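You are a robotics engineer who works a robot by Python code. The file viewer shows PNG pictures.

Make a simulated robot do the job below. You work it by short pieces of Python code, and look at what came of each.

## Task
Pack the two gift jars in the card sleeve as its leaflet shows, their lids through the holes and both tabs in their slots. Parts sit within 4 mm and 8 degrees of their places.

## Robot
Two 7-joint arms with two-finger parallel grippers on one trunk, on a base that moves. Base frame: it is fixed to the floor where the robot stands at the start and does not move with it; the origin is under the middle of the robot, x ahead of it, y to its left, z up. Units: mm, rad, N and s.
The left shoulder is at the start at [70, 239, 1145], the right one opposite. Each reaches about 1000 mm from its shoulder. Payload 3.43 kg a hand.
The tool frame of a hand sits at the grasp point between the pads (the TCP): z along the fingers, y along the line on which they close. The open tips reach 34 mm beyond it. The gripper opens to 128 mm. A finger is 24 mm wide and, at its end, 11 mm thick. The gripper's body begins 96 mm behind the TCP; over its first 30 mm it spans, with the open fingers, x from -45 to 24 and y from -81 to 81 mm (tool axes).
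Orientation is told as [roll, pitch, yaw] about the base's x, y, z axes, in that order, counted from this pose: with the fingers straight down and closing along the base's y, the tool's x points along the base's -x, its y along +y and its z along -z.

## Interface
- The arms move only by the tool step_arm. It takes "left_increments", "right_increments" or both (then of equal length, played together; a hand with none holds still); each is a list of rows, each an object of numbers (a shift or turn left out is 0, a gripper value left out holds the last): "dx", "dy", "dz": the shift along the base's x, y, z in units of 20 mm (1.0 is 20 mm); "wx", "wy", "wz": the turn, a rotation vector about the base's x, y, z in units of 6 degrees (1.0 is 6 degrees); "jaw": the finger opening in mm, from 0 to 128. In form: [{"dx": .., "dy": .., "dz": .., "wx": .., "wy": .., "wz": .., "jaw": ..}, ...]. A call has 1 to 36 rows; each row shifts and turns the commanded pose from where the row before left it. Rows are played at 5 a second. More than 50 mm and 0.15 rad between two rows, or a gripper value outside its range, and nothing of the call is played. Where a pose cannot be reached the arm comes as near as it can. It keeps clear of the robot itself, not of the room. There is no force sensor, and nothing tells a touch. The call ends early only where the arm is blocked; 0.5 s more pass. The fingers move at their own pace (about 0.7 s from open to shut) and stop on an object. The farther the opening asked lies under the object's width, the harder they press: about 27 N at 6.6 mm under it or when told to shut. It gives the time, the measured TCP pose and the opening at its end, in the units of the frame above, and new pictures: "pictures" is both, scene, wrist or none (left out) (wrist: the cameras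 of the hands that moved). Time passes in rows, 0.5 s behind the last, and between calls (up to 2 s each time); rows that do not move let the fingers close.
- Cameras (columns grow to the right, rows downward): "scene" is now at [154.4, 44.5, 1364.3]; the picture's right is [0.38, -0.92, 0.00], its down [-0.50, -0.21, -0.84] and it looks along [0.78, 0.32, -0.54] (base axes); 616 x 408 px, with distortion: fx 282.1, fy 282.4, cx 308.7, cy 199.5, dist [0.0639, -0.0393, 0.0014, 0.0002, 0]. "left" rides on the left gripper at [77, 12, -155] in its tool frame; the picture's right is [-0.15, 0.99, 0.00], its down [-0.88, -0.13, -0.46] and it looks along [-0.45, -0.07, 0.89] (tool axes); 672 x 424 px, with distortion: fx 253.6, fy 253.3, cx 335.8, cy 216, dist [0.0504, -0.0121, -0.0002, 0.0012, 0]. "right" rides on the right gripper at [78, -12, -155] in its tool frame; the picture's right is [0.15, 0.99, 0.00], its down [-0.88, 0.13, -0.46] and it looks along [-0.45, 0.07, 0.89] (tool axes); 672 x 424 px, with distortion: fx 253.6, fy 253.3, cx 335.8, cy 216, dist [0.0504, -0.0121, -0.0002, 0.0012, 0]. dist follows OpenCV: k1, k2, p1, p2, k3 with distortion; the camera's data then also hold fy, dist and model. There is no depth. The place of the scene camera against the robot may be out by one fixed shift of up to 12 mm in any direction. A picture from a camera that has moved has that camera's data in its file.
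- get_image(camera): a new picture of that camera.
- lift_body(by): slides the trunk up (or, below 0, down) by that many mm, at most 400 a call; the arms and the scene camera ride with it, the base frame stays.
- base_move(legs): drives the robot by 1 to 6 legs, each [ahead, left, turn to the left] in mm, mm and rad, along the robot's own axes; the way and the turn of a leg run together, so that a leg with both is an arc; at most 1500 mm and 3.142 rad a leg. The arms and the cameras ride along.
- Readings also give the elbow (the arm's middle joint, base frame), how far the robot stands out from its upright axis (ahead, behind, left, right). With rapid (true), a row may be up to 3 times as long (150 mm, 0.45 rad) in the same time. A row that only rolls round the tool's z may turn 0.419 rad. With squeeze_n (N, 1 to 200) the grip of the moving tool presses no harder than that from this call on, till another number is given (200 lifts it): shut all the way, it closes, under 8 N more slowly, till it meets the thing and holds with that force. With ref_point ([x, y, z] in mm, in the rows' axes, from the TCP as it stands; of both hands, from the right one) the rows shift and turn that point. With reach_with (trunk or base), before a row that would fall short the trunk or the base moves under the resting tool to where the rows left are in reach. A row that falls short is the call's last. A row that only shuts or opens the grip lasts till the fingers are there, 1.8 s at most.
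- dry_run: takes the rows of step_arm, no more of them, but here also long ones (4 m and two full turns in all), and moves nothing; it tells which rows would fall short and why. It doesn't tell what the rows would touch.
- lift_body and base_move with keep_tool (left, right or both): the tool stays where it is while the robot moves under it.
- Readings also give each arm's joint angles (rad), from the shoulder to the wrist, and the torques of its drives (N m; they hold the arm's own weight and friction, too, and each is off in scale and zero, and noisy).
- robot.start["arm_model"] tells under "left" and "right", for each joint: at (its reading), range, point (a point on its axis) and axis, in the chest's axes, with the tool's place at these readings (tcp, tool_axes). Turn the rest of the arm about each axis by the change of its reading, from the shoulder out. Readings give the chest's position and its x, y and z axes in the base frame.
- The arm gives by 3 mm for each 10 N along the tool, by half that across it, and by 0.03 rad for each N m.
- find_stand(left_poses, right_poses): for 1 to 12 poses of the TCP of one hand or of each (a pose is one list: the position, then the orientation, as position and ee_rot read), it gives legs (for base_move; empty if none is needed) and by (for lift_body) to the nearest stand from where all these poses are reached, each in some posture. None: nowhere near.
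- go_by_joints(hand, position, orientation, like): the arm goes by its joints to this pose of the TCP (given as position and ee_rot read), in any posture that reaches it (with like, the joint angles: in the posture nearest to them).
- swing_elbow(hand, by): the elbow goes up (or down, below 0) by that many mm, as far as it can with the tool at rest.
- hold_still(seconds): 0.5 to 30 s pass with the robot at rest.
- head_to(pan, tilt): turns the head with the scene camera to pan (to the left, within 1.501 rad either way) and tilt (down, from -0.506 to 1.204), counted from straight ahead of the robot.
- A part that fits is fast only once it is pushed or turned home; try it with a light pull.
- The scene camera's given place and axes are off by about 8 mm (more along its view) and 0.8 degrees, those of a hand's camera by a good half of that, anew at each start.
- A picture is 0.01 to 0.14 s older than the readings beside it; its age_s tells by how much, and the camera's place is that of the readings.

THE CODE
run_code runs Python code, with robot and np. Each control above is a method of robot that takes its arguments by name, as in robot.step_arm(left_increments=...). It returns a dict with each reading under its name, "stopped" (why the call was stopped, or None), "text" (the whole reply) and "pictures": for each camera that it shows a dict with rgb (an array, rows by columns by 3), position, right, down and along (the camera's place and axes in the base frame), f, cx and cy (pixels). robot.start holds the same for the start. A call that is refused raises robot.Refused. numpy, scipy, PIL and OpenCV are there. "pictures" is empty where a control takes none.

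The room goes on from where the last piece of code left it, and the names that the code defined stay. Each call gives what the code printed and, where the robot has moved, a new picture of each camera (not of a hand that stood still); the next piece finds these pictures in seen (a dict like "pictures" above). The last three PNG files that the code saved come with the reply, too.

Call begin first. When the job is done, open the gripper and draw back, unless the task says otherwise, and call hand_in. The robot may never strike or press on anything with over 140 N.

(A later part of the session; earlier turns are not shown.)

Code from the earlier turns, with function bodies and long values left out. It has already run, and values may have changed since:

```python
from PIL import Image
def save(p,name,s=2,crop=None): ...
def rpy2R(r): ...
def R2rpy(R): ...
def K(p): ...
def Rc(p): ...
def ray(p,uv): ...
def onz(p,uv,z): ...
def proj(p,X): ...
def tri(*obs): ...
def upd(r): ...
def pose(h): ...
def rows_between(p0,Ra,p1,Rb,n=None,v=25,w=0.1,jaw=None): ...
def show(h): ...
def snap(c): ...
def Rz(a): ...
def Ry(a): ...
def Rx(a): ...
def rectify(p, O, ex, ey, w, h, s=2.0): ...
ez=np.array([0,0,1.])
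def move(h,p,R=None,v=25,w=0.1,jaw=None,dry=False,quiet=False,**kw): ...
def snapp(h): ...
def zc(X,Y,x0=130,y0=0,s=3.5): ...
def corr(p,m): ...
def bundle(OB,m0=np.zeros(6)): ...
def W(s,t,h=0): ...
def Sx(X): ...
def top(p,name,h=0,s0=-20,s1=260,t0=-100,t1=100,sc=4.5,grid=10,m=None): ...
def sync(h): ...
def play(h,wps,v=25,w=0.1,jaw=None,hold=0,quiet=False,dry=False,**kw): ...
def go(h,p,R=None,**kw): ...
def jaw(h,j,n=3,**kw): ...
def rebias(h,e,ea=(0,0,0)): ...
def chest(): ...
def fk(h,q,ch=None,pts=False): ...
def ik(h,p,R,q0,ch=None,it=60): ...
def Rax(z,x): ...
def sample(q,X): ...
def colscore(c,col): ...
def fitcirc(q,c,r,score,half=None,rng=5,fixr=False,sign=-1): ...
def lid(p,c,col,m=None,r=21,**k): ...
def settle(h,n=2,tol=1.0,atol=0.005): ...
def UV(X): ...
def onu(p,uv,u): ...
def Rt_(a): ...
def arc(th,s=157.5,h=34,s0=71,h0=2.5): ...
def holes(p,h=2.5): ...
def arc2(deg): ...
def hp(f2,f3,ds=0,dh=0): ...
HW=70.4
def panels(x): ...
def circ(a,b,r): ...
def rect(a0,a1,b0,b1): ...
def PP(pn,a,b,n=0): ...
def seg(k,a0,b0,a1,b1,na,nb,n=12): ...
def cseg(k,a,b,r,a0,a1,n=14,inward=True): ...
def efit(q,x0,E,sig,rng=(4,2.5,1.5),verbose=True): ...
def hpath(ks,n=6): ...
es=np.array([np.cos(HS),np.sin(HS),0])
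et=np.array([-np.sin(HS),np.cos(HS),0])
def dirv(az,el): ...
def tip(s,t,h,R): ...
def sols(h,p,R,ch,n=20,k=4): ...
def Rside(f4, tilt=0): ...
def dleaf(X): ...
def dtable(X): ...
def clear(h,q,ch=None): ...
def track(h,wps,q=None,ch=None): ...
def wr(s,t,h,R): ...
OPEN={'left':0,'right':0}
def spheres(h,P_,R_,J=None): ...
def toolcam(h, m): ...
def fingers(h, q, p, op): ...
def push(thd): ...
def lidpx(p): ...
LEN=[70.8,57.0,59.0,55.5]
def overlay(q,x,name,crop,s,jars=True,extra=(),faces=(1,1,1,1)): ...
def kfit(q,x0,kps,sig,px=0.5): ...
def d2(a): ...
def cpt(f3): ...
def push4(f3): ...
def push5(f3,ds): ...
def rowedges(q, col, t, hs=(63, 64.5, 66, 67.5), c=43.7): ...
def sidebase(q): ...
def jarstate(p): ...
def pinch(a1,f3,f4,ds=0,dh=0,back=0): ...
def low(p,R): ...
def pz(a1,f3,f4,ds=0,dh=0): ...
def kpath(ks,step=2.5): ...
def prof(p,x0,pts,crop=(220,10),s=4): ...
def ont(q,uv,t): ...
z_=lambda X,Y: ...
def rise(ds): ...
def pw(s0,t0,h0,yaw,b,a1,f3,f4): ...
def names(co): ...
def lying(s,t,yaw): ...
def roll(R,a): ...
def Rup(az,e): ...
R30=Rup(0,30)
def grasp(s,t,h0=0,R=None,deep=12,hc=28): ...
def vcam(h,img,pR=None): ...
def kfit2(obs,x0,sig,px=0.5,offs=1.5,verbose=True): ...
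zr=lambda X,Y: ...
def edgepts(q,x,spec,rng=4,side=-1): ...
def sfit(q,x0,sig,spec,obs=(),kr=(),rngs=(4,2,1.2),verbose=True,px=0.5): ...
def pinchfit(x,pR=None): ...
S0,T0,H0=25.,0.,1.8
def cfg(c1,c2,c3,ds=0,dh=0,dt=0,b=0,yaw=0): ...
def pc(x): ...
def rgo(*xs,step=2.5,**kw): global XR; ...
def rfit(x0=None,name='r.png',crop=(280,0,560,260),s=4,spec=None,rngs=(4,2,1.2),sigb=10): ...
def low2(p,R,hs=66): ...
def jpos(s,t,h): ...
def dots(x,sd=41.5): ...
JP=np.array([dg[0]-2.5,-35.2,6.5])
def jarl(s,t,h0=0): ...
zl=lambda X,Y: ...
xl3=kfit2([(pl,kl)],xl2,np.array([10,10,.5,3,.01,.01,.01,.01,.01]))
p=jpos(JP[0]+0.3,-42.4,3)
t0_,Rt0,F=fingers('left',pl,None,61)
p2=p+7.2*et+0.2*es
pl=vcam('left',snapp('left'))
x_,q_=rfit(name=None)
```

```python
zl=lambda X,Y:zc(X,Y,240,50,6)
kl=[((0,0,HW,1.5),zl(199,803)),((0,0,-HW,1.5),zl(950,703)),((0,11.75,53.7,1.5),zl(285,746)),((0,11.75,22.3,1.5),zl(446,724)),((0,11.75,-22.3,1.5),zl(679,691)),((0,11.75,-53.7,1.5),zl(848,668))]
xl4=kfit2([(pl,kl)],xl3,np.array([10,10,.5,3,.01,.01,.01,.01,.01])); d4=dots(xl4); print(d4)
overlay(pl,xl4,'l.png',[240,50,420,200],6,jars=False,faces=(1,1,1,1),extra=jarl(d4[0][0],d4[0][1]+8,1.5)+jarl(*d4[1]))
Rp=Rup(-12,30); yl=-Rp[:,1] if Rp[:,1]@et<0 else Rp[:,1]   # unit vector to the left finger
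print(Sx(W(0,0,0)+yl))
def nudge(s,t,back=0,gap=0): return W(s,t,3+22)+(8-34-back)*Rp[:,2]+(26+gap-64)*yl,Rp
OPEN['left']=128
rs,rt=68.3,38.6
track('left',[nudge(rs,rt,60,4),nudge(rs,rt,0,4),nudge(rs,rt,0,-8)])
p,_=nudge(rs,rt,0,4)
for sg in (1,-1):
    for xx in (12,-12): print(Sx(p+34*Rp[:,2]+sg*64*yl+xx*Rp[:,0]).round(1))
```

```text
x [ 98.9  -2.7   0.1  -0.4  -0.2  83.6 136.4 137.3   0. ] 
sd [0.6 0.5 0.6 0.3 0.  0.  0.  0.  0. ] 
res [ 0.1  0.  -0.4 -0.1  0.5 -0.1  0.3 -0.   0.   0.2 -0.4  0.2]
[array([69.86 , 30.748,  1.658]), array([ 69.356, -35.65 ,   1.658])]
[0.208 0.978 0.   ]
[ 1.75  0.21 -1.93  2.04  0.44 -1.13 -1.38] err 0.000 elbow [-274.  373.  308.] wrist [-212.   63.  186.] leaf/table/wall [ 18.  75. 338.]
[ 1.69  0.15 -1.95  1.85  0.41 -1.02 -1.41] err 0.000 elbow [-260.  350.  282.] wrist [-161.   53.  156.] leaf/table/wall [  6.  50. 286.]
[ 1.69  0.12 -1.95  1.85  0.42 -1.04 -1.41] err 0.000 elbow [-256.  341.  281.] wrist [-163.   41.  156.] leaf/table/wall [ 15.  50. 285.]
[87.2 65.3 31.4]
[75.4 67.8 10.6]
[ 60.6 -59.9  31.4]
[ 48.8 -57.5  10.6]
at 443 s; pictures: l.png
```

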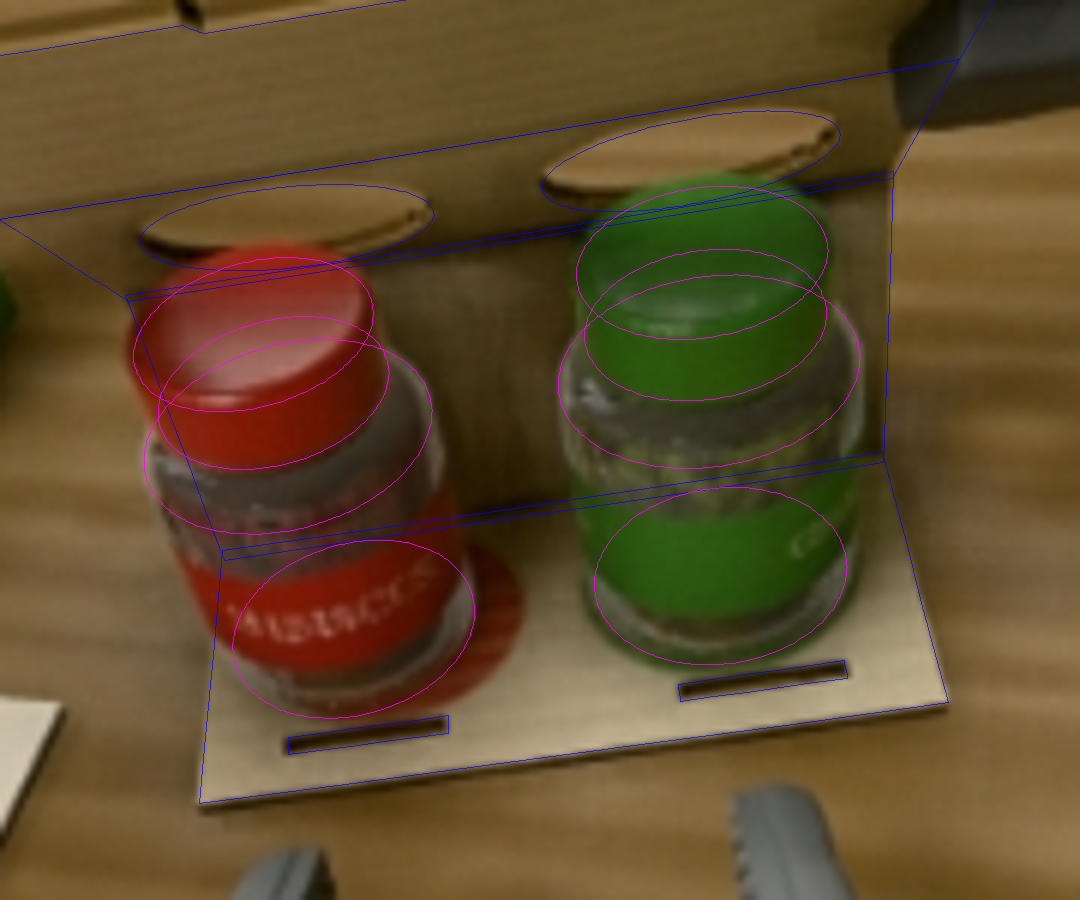

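```python
rs,rt=69.3,38.8
def nudge(s,t,back=0,gap=0): return W(s,t,3+24)+(1-34-back)*Rp[:,2]+(26+gap-64)*yl,Rp
p,_=nudge(rs,rt,0,3)
for sg in (1,-1):
    for xx in (12,-12):
        c=Sx(p+34*Rp[:,2]+sg*64*yl+xx*Rp[:,0]); print(c.round(1),np.hypot(c[0]-68,c[1]+35.6).round(1))
for b in (60,30,0):
    p,_=nudge(rs,rt,b,3); print(b,min(dleaf(p+Rp@np.array([xx,yy,zz])) for xx in(-24,24) for yy in(-81,81) for zz in(-96,-126,-150)).round(1))
go('left',W(-75,5,70),R30,v=10,quiet=True)
jaw('left',128,6)
play('left',[nudge(rs,rt,60,3)],v=10,w=0.06,quiet=True)
play('left',[nudge(rs,rt,25,3)],v=6)
pl=vcam('left',snapp('left')); t0_,Rt0,F=fingers('left',pl,None,128)
overlay(pl,xl4,'l.png',[220,80,450,250],5,jars=False,faces=(1,1,1,1),extra=jarl(rs,rt,1.5)+jarl(68,-35.6,1.5)+F)
```

```text
[82.  65.7 36.9] 102.3
[70.3 68.2 16.1] 103.9
[ 55.4 -59.5  36.9] 27.0
[ 43.7 -57.   16.1] 32.4
60 25.2
30 25.2
0 22.4
opening 127.6
left sth [12.751 15.563 55.1  ] err [-0.14   0.555 -0.9  ] [-0.003  0.002 -0.002] open 127.6 
   q [1.726, 0.175, -1.93, 1.962, 0.438, -1.098, -1.403] tq [25.49, -0.81, 10.7, 0.75, -0.71, -0.23, 0.02]
at 449 s; pictures: scene, left, l.png
```

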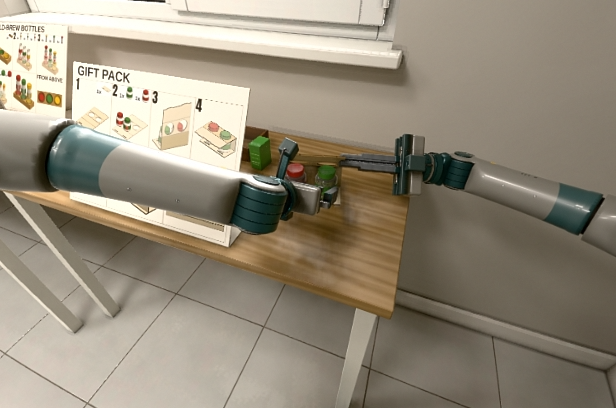

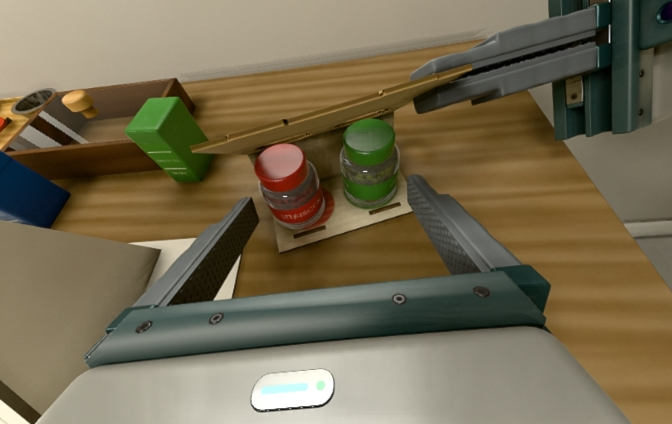

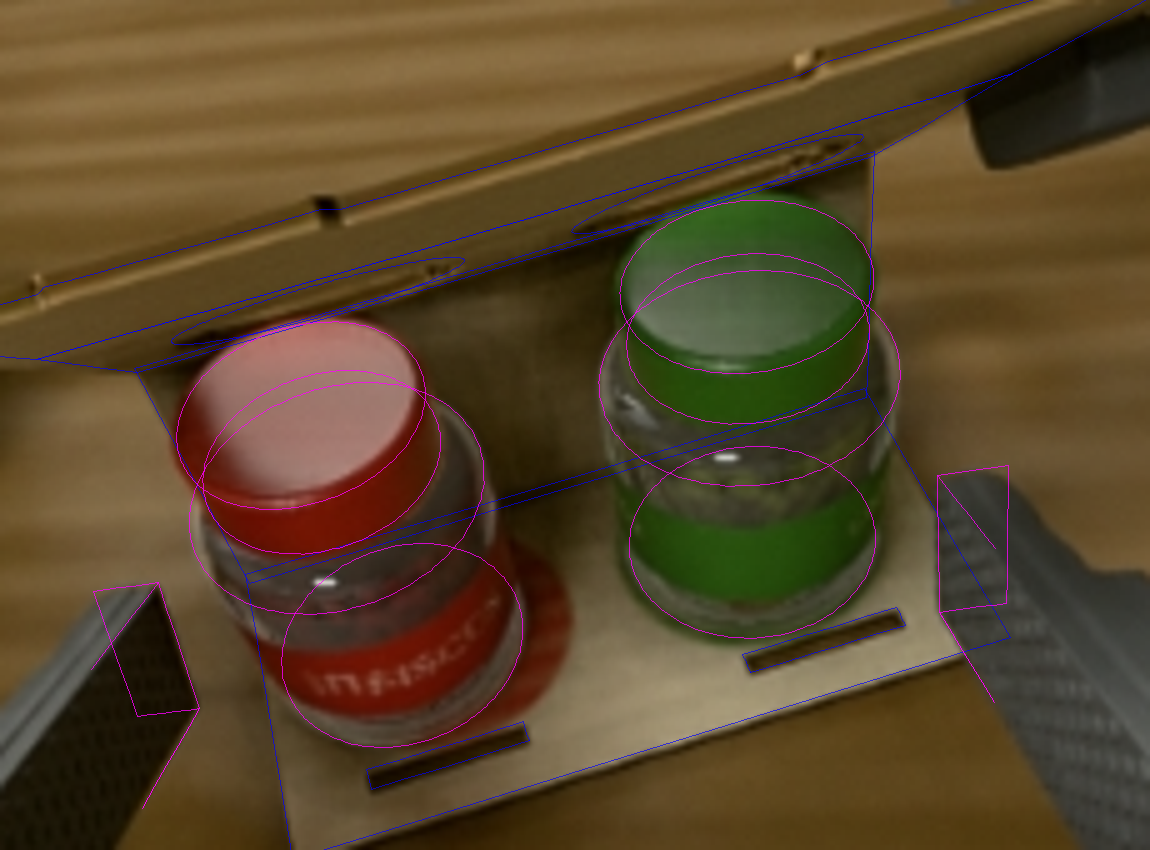

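```python
rs,rt=69.3,38.5
play('left',[nudge(rs,rt,3,2.2),nudge(rs,rt,-2,0.3)],v=3,quiet=True)
play('left',[nudge(rs+0.6,rt-6,-3,0)],v=1)
pl=vcam('left',snapp('left'))
overlay(pl,xl4,'l.png',[220,100,450,280],5,jars=False,faces=(1,1,1,1),extra=jarl(*d4[0])+jarl(68.3,-35.6,1.5))
```

```text
left sth [34.31   0.957 43.1  ] err [-2.276  0.225  1.1  ] [-0.002  0.003 -0.   ] open 127.9 
   q [1.696, 0.127, -1.934, 1.862, 0.433, -1.056, -1.419] tq [25.93, -0.97, 10.86, 0.07, -0.68, -0.13, -0.05]
at 453 s; pictures: scene, left, l.png
```

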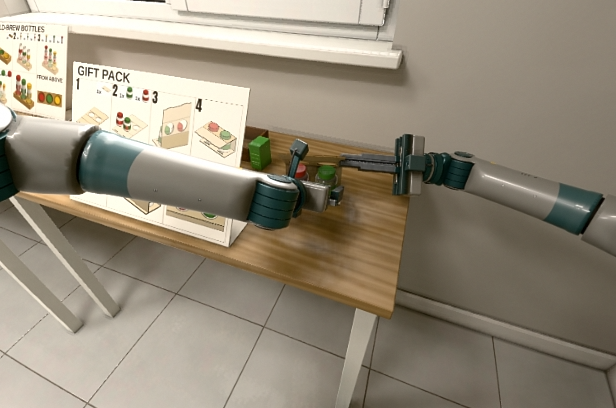

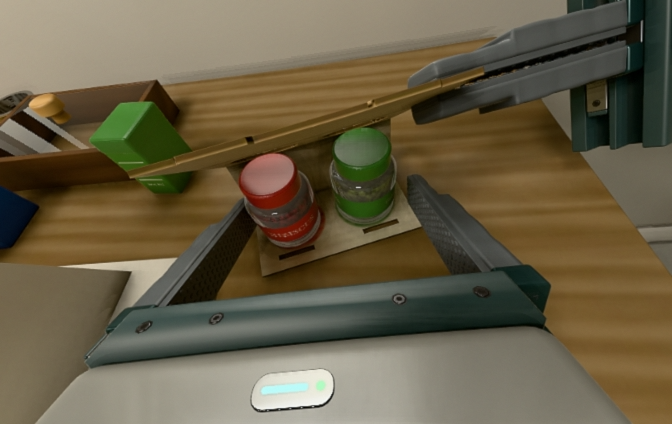

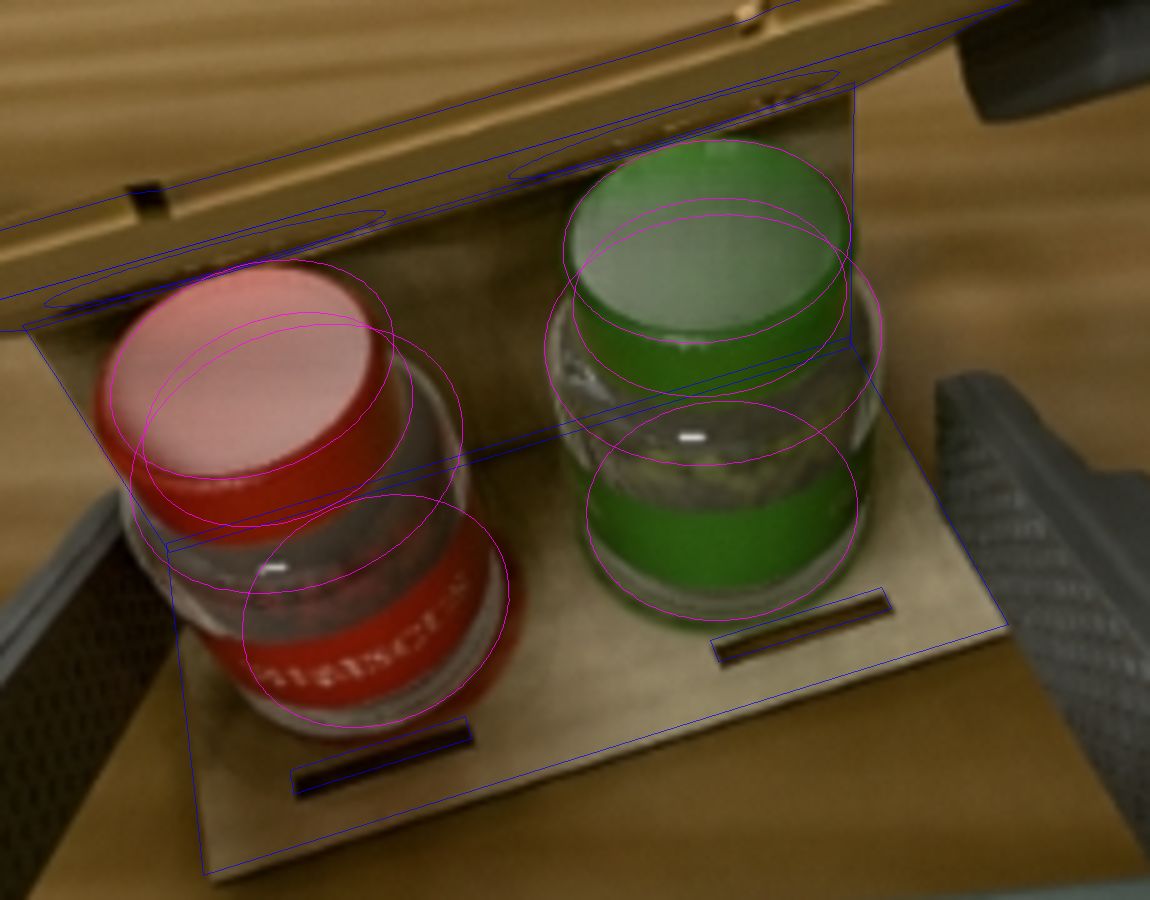

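```python
play('left',[nudge(rs+2,rt-7.8,-3,0)],v=0.8,quiet=True)
play('left',[nudge(rs+2,rt-7.8,-3,3),nudge(rs+2,rt-7.8,30,4)],v=3,quiet=True)
pa=vcam('left',snapp('left'))
overlay(pa,xl4,'a.png',[220,80,450,250],5,jars=False,faces=(1,1,1,1),extra=jarl(d4[0][0]-1,d4[0][1],1.5)+jarl(68.3,-35.6,1.5))
play('left',[nudge(rs+2,rt-7.8,70,4),(W(-80,0,62),R30)],v=10,w=0.06)
pl=vcam('left',snapp('left')); overlay(pl,xl3,'l.png',[240,50,420,200],6,jars=False,faces=(1,1,1,1),extra=jarl(*dots(xl3)[0])+jarl(*dots(xl3)[1]))
```

```text
left sth [-81.726  -0.751  60.9  ] err [-1.726 -0.751 -1.1  ] [-0.004  0.001 -0.004] open 127.5 
   q [1.717, 0.056, -1.885, 2.192, 0.504, -1.59, -1.169] tq [23.23, -0.56, 9.68, 1.4, -0.85, -0.61, -0.06]
at 460 s; pictures: scene, left, a.png, l.png
```

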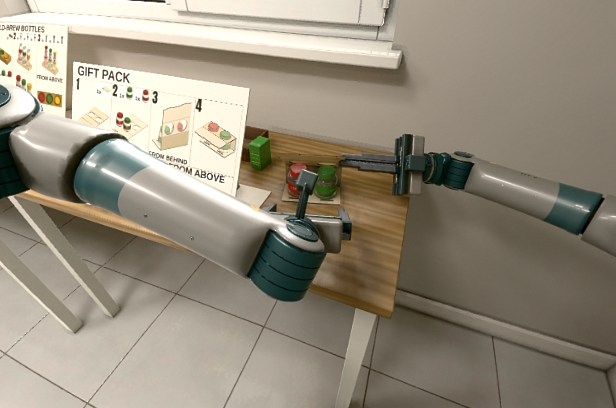

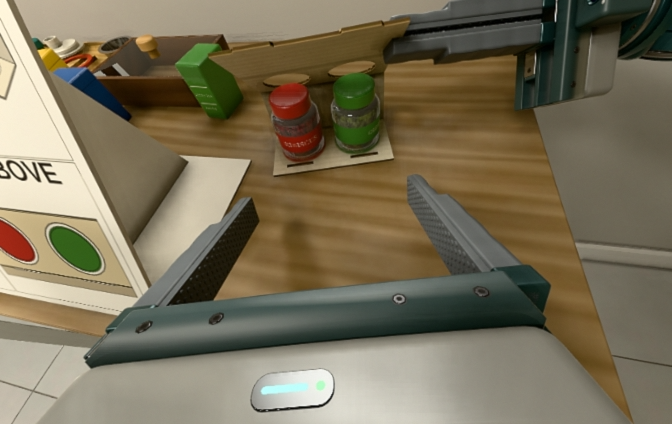

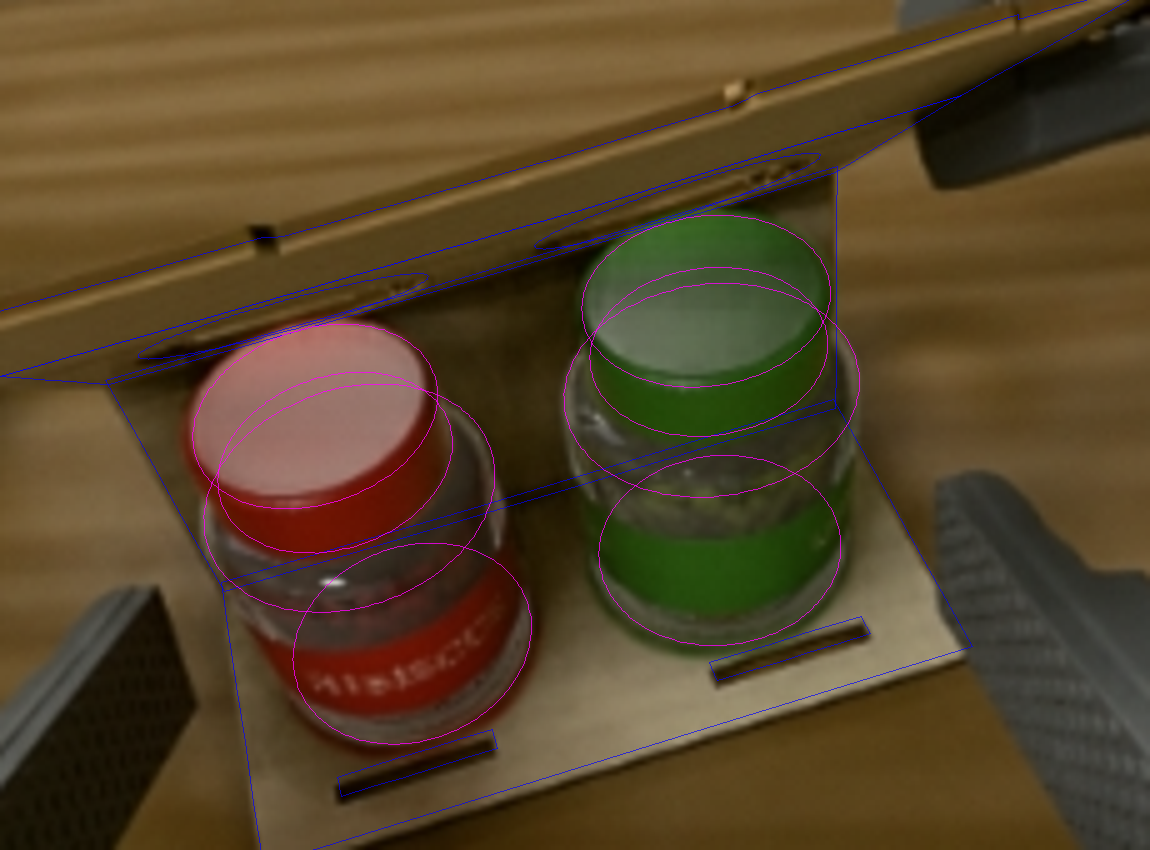

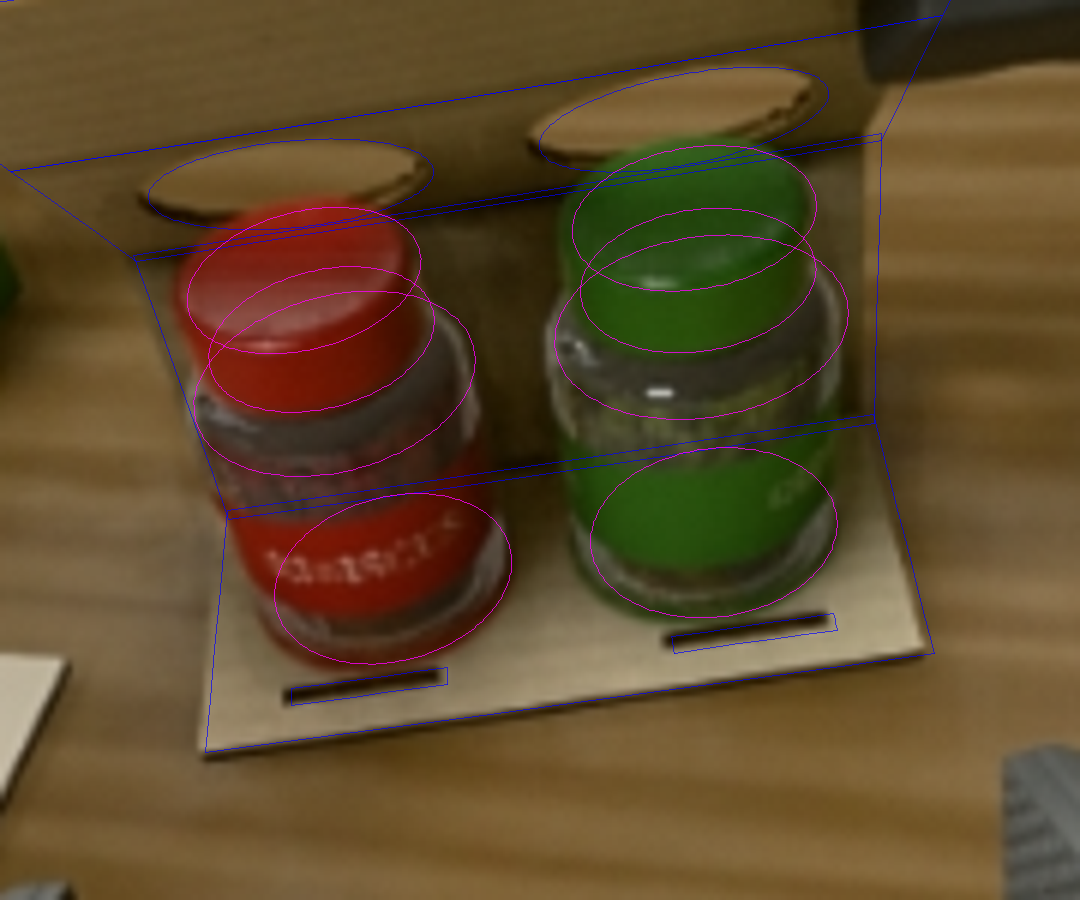

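```python
R50=Rup(0,50); RH=roll(R50,-180)
OPEN['left']=55
def lidpress(h,s=72,t=-2.4): # lowest fingertip edge at (s,t,h)
    return W(s,t,h)-34*RH[:,2]-12*RH[:,0],RH
wl=[(W(-110,-20,150),R50),(W(-110,-20,150),roll(R50,-90)),(W(-110,-20,150),RH),(W(-30,-2,150),RH),lidpress(100),lidpress(70)]
track('left',wl)
print(Sx(wl[-1][0]), Sx(wl[-1][0]+RH@np.array([77,12,-155])))
def cf(a1,f3,f4,**k): return cfg(a1,f3-a1,f4-f3,**k)
for f4 in (150,161,170,180,190,200,210,220,230,240,250,260,270):
    print(f4,[(f3,float(low2(*pc(cf(90,f3,f4))))) for f3 in (150,155,158,161,165,170,175,180)])
```

```text
[ 1.88  0.08 -1.6   2.08  1.14 -1.5  -1.41] err 0.000 elbow [-267.  315.  374.] wrist [-262.  -20.  331.] leaf/table/wall [101.  92. 398.]
[ 1.64  0.06 -1.37  2.08  1.02 -1.77  0.02] err 0.000 elbow [-247.  314.  279.] wrist [-262.  -20.  331.] leaf/table/wall [114. 171. 378.]
[ 1.43 -0.   -1.18  2.08  0.87 -1.99  1.42] err 0.000 elbow [-241.  289.  196.] wrist [-262.  -20.  331.] leaf/table/wall [112. 159. 386.]
[ 1.45  0.03 -1.18  1.86  0.83 -1.81  1.24] err 0.000 elbow [-244.  304.  201.] wrist [-182.   -2.  331.] leaf/table/wall [ 79. 161. 338.]
[ 1.45 -0.02 -1.21  1.55  0.79 -1.62  1.06] err 0.000 elbow [-238.  281.  202.] wrist [-92.  -2. 315.] leaf/table/wall [ 28. 163. 252.]
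[ 1.41 -0.01 -1.24  1.56  0.75 -1.59  1.08] err 0.000 elbow [-241.  284.  184.] wrist [-92.  -2. 285.] leaf/table/wall [ 28. 149. 252.]
[ 59.338  -2.4   103.759] [-99.28    9.6   173.001]
150 [(150, 14.8), (155, 10.2), (158, 7.4), (161, 4.5), (165, 0.5), (170, -4.5), (175, -9.6), (180, -14.7)]
161 [(150, 14.3), (155, 9.8), (158, 6.9), (161, 4.0), (165, 0.1), (170, -4.9), (175, -10.0), (180, -15.2)]
170 [(150, 15.4), (155, 11.2), (158, 8.6), (161, 5.7), (165, 1.7), (170, -3.3), (175, -8.4), (180, -13.5)]
180 [(150, 19.7), (155, 15.1), (158, 12.3), (161, 9.4), (165, 5.5), (170, 0.5), (175, -4.6), (180, -9.7)]
190 [(150, 16.7), (155, 12.1), (158, 9.3), (161, 6.4), (165, 2.5), (170, -2.5), (175, -7.7), (180, -12.8)]
200 [(150, 15.6), (155, 11.1), (158, 8.2), (161, 5.3), (165, 1.4), (170, -3.6), (175, -8.7), (180, -13.9)]
210 [(150, 16.7), (155, 12.2), (158, 9.3), (161, 6.4), (165, 2.5), (170, -2.5), (175, -7.6), (180, -12.8)]
220 [(150, 19.9), (155, 15.4), (158, 12.5), (161, 9.6), (165, 5.7), (170, 0.7), (175, -4.4), (180, -9.6)]
230 [(150, 25.2), (155, 20.6), (158, 17.8), (161, 14.9), (165, 11.0), (170, 5.9), (175, 0.8), (180, -4.3)]
240 [(150, 32.3), (155, 27.7), (158, 24.9), (161, 22.0), (165, 18.1), (170, 13.1), (175, 8.0), (180, 2.8)]
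250 [(150, 36.7), (155, 32.1), (158, 29.3), (161, 26.4), (165, 22.4), (170, 17.4), (175, 12.3), (180, 7.2)]
260 [(150, 38.5), (155, 33.9), (158, 31.1), (161, 28.2), (165, 24.3), (170, 19.2), (175, 14.1), (180, 9.0)]
270 [(150, 41.8), (155, 37.2), (158, 34.4), (161, 31.5), (165, 27.6), (170, 22.5), (175, 17.4), (180, 12.3)]
at 460 s; pictures: none, as the robot has not moved
```

```python
go('left',W(-110,-10,120),R30,v=15,quiet=True)
jaw('left',55,4)
play('left',wl[:3],v=15,w=0.14)
SP={0:(3,68),1:(3,55),2:(3,57)}
def rview(name='r.png',spec=None,**k):
    x_,q_=rfit(name=None,spec=spec,**k); pn=panels(x_); ex=[]
    for r_,n in ((25,2.5),(26,48.5),(20.3,68),(20.3,57)):
        c=circ(41.5,-33.2,r_); ex.append(PP(pn[0],c[:,0],c[:,1],n))
    overlay(q_,x_,name,[270,0,530,230],4,jars=False,faces=(1,-1,-1,-1),extra=ex); return x_,q_
rgo(cf(87,146,146.5)); x_,q_=rview('r0.png')
rgo(cf(90,157,158)); x_,q_=rview('r.png')
```

```text
opening 54.6
left sth [-110.701  -20.284  149.7  ] err [-0.701 -0.284 -0.3  ] [0.    0.003 0.001] open 54.6 
   q [1.667, 0.052, -1.389, 2.082, 1.042, -1.759, 1.614] tq [23.06, -0.94, 10.54, 0.02, -0.62, -0.37, -0.05]
right sth [ 35.939 -96.065  99.6  ] err [ 0.14  -1.731  0.527] [-0.002 -0.     0.005] open 1.8 
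   q [1.019, 1.063, -1.194, 1.559, -0.054, 0.949, 0.36] tq [18.05, 11.44, 10.55, 2.54, 0.9, -0.31, -0.16]
fit [ 96.1  -0.   -0.5   0.   -0.2  87.3 145.3 146.5   0. ] creases [87.5 57.9  1.2] slip [-0.4 -0. ] n [16, 13, 13] med 0.13
right sth [ 27.742 -96.488  87.9  ] err [ 1.807 -2.154  1.671] [-0.001  0.002  0.004] open 1.8 
   q [0.981, 1.065, -1.157, 1.573, -0.112, 0.953, 0.19] tq [17.77, 11.78, 10.04, 1.51, 0.62, -0.28, -0.05]
fit [ 95.3  -0.   -1.5   0.    0.2  89.7 155.2 158.    0. ] creases [89.5 65.6  2.8] slip [-0.6 -0.1] n [16, 13, 13] med 0.10
at 473 s; pictures: scene, right, left, r0.png, r.png
```

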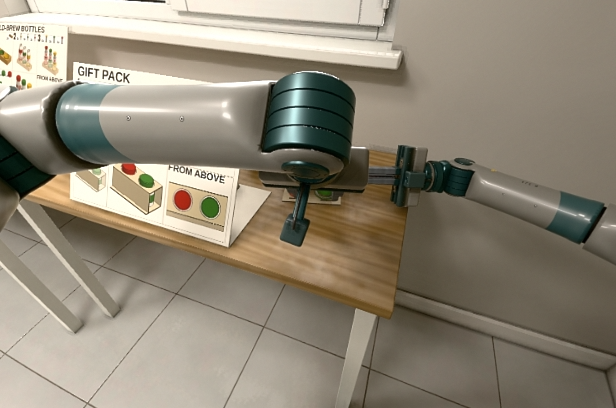

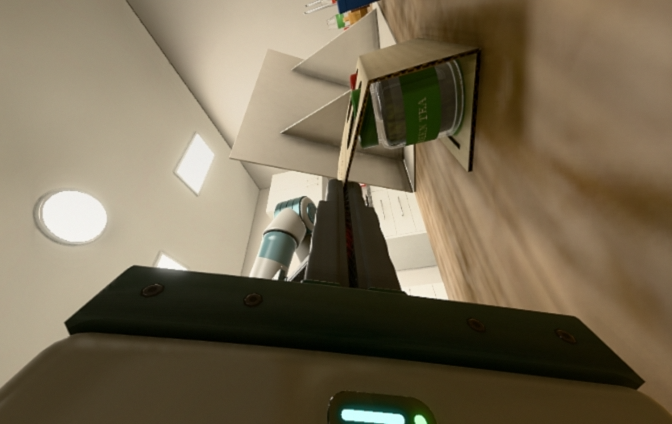

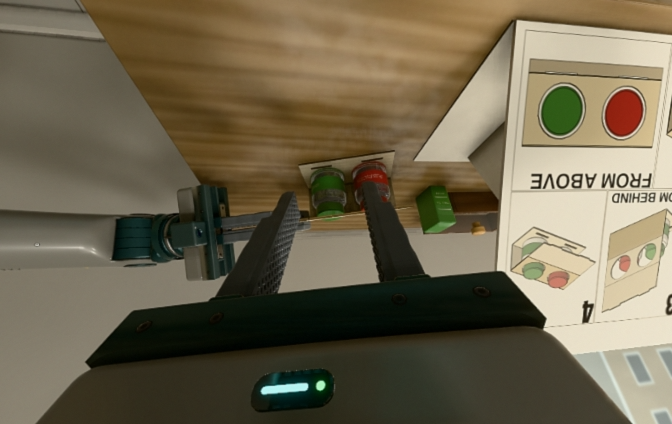

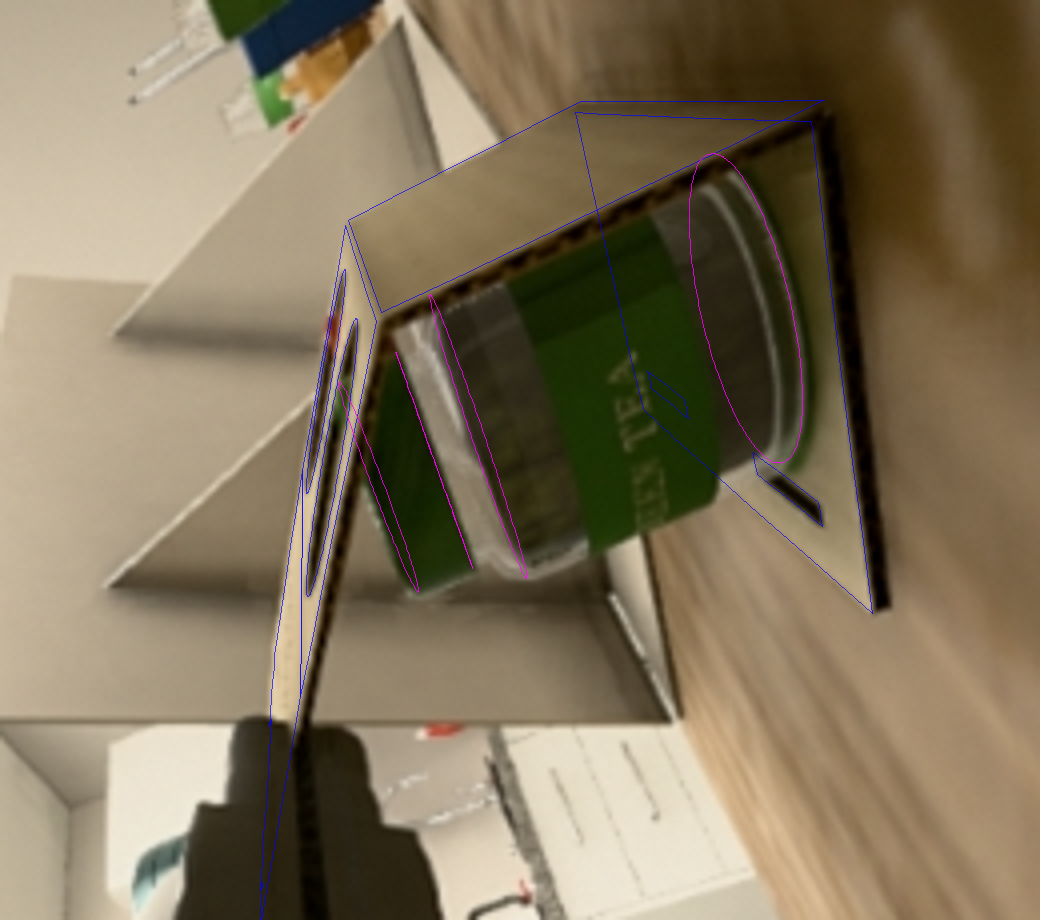

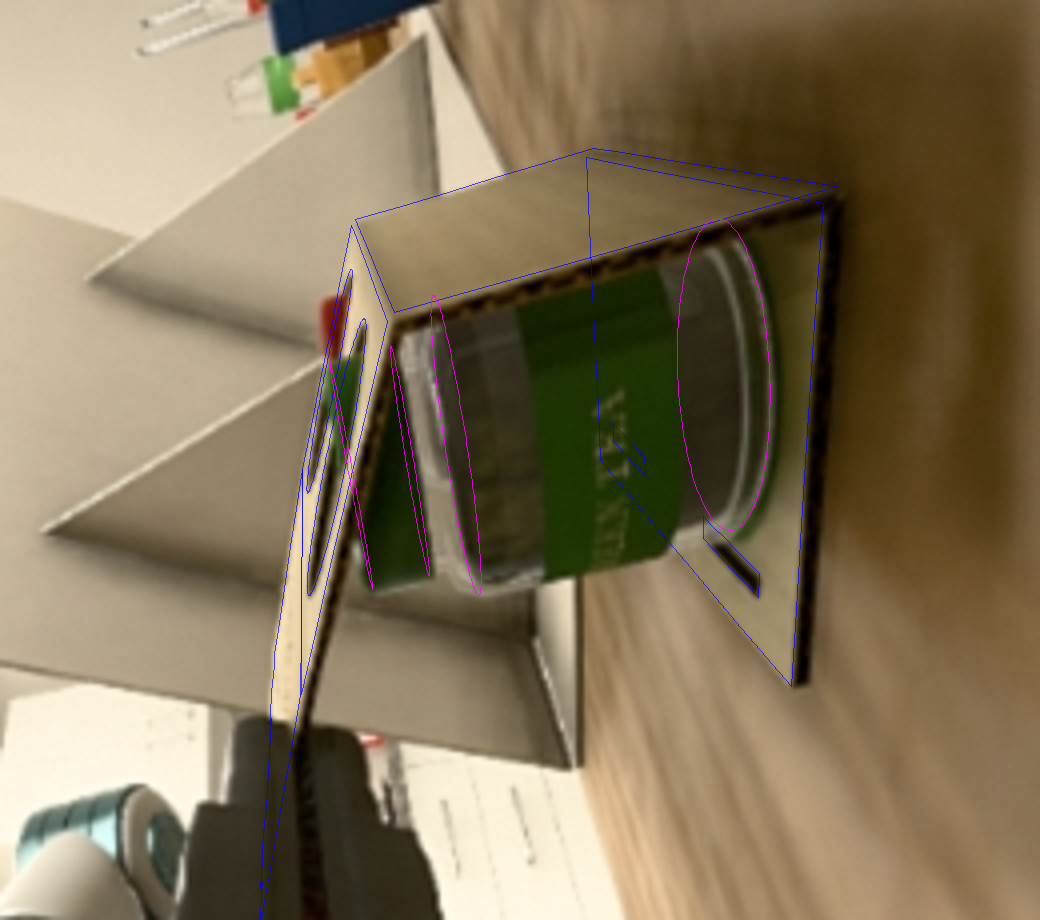

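```python
play('left',[(W(-30,-2,165),RH),lidpress(105)],v=12,quiet=True)
play('left',[lidpress(80)],v=5)
def rot180(name):
    Image.open(name).rotate(180).save(name)
pl=vcam('left',snapp('left')); t0_,Rt0,F=fingers('left',pl,None,55)
xv=x_.copy(); xv[:4]=xl4[:4]+[-1,0,0.3,0]
overlay(pl,xv,'l.png',[220,70,450,250],5,jars=False,faces=(1,1,-1,-1),extra=jarl(68.5,30.8,2)[2:3]+jarl(68,-35.6,2)[2:3]+F); rot180('l.png')
overlay(vcam('right',snapp('right')),x_,'r.png',[270,0,530,230],4,jars=False,faces=(1,-1,-1,-1),extra=F)
```

```text
left sth [ 58.1    -1.674 113.2  ] err [-1.238  0.726 -0.559] [-0.     0.005 -0.002] open 54.6 
   q [1.609, 0.017, -1.442, 1.56, 0.951, -1.454, 1.22] tq [27.0, -0.92, 10.89, 1.87, -0.65, 0.06, -0.01]
at 478 s; pictures: scene, left, l.png, r.png
```

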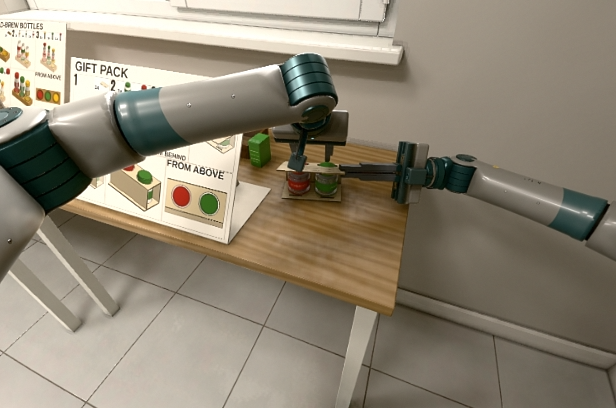

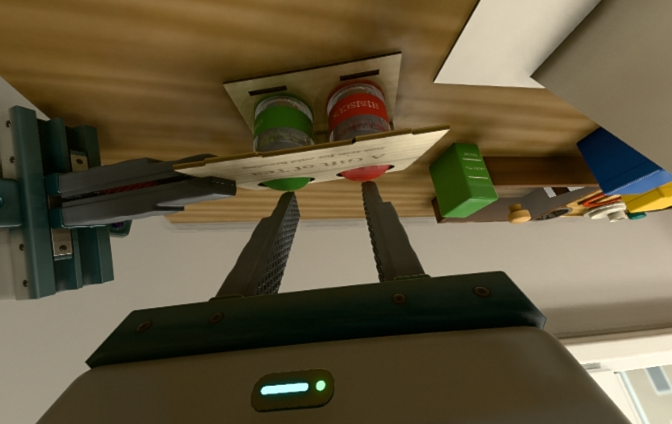

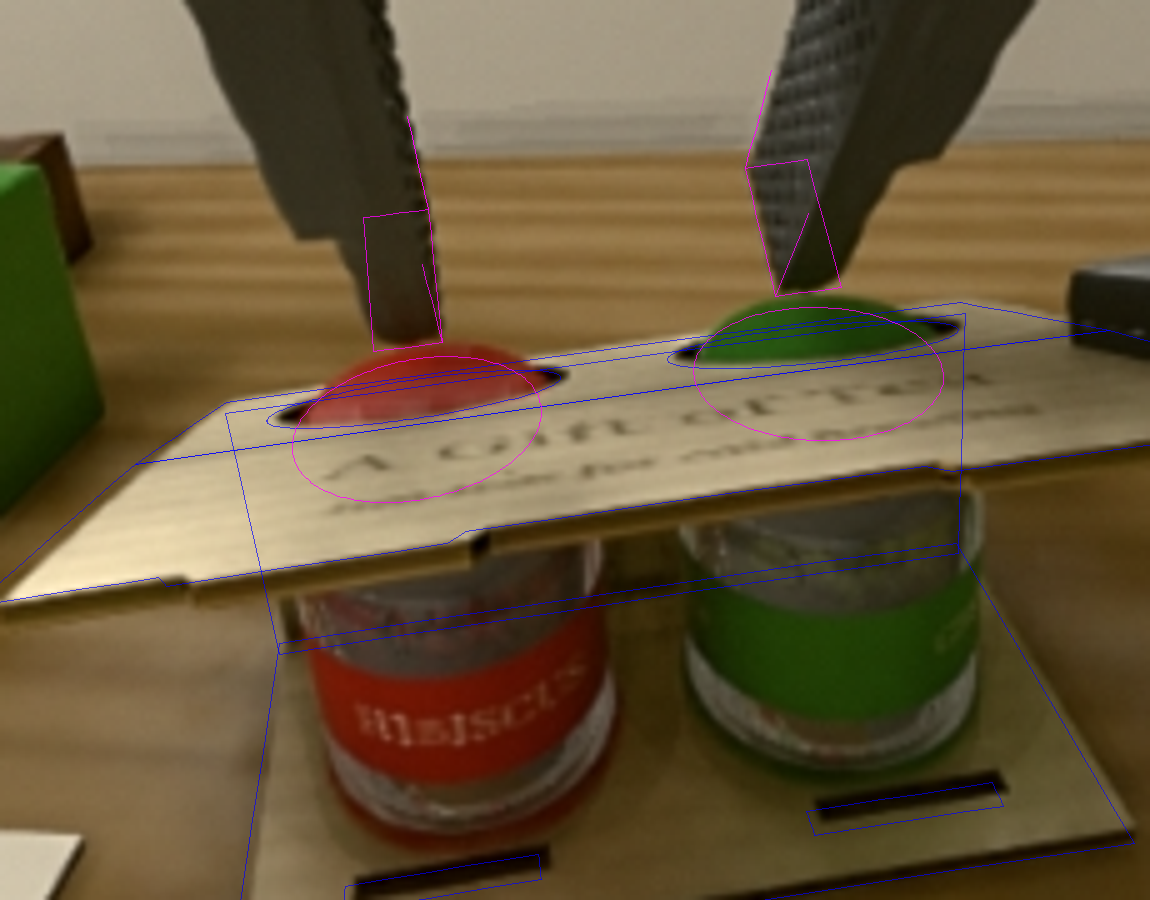

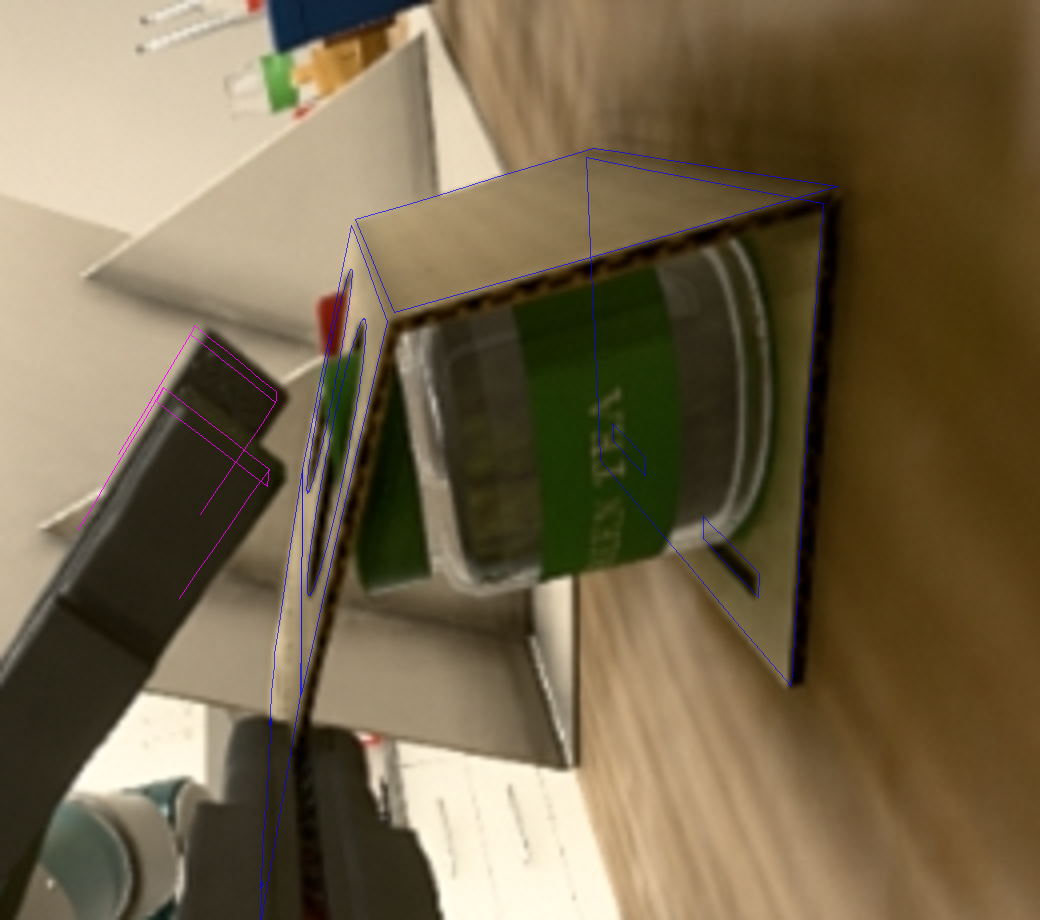

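```python
for hh in (73,71,69.5,68,66.5):
    play('left',[lidpress(hh,s=74)],v=2)
x_,q_=rview('r.png')
```

```text
left sth [ 60.045  -2.003 105.5  ] err [-1.293  0.397 -1.259] [-0.     0.005 -0.002] open 54.6 
   q [1.597, 0.016, -1.449, 1.557, 0.941, -1.447, 1.22] tq [26.89, -0.65, 10.72, 1.74, -0.73, 0.08, 0.08]
left sth [ 59.965  -2.72  102.5  ] err [-1.373 -0.32  -2.259] [ 0.     0.004 -0.001] open 54.8 
   q [1.595, 0.016, -1.449, 1.557, 0.937, -1.447, 1.222] tq [26.68, -0.83, 10.44, 2.01, -0.64, 0.18, 0.1]
left sth [ 59.413  -2.909 102.3  ] err [-1.924 -0.509 -0.959] [0.001 0.002 0.002] open 54.5 
   q [1.593, 0.016, -1.45, 1.56, 0.932, -1.447, 1.227] tq [24.25, -1.76, 8.83, 1.96, 0.41, 0.06, -0.04]
left sth [ 59.413  -2.909 102.3  ] err [-1.924 -0.509  0.541] [0.003 0.    0.004] open 54.5 
   q [1.593, 0.016, -1.45, 1.56, 0.932, -1.447, 1.227] tq [23.49, -2.98, 8.7, 1.6, 0.24, 0.05, -0.19]
left sth [ 59.413  -2.909 102.2  ] err [-1.924 -0.509  1.941] [0.003 0.    0.004] open 54.6 
   q [1.593, 0.016, -1.45, 1.56, 0.93, -1.447, 1.229] tq [22.71, -1.28, 8.38, 2.06, 0.64, 0.06, -0.02]
fit [ 95.8  -0.   -1.3   0.   -0.1  90.  155.5 158.    0. ] creases [90.2 65.5  2.5] slip [-0.6 -0.1] n [16, 13, 12] med 0.16
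at 481 s; pictures: scene, left, r.png
```

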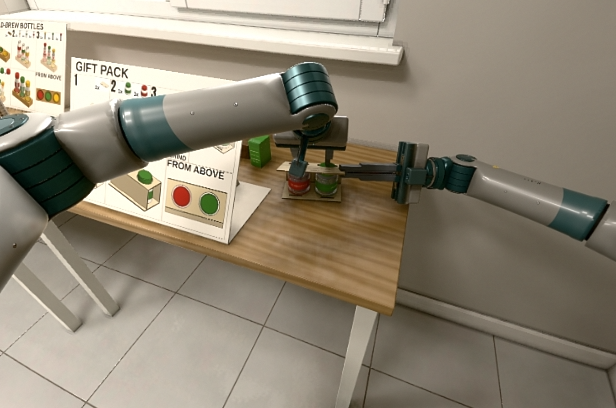

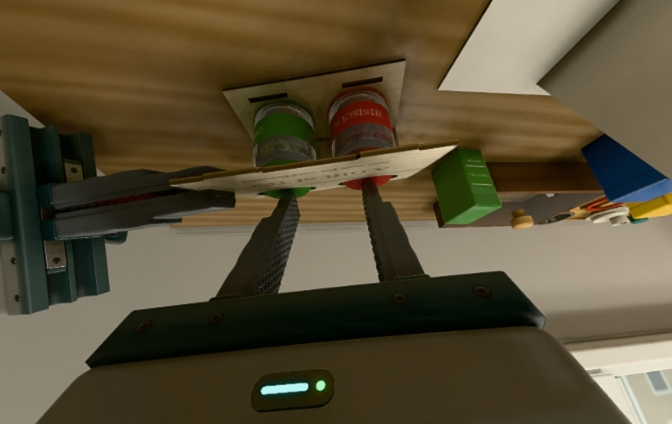

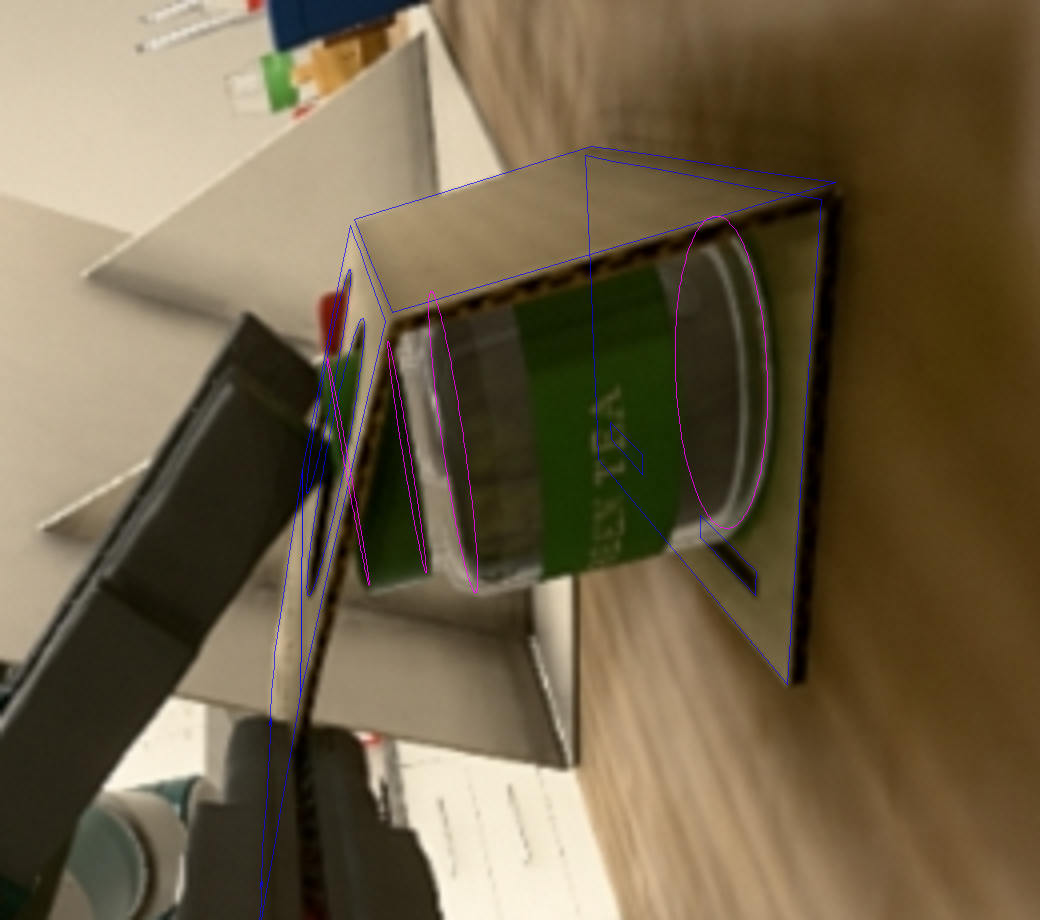

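```python
play('left',[lidpress(63.5,s=75.3)],v=1.5)
SP2={0:(3,68),1:(3,55),2:(3,55)}
for i,f4 in enumerate((168,180,192)):
    rgo(cf(90,157,f4),step=2); x_,q_=rview('r%d.png'%i,spec=SP2,rngs=(5,2.5,1.2))
    if abs(x_[4])>1.5: print('base tilts'); break
```

```text
left sth [ 59.848  -3.014 102.2  ] err [-2.79  -0.614  4.941] [ 0.004 -0.001  0.002] open 54.7 
   q [1.59, 0.014, -1.45, 1.557, 0.927, -1.443, 1.225] tq [18.85, -2.27, 5.65, 0.62, 1.01, 0.04, -0.15]
right sth [ 25.439 -96.119  84.1  ] err [ 0.288 -1.785  0.662] [-0.002  0.003  0.004] open 1.8 
   q [0.983, 1.065, -1.131, 1.576, -0.166, 0.96, 0.075] tq [17.73, 12.19, 10.35, 1.85, 0.76, -0.33, -0.18]
fit [ 96.4   0.   -0.6   0.   -0.2  90.2 156.2 168.    0. ] creases [90.4 66.  11.8] slip [-0.7 -0. ] n [16, 13, 13] med 0.18
right sth [ 24.827 -95.604  79.8  ] err [-0.04  -1.27  -0.174] [-0.001  0.005  0.005] open 1.8 
   q [0.967, 1.059, -1.094, 1.58, -0.232, 0.962, -0.079] tq [19.94, 10.75, 11.44, 2.08, 0.99, -0.38, -0.27]
fit [ 97.   -0.    0.3   0.    0.1  90.5 157.  180.    0. ] creases [90.4 66.6 23. ] slip [-0.7  0.1] n [16, 13, 13] med 0.13
right sth [ 26.052 -96.634  77.4  ] err [ 0.742 -2.3    0.874] [-0.     0.003  0.004] open 1.8 
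   q [0.951, 1.056, -1.058, 1.581, -0.302, 0.962, -0.232] tq [19.39, 11.16, 10.82, 2.21, 1.01, -0.65, -0.22]
fit [ 96.4   0.   -0.2   0.   -0.1  90.2 156.6 192.    0. ] creases [90.3 66.4 35.4] slip [-0.5  0.2] n [16, 13, 13] med 0.18
at 487 s; pictures: scene, right, r0.png, r1.png, r2.png
```

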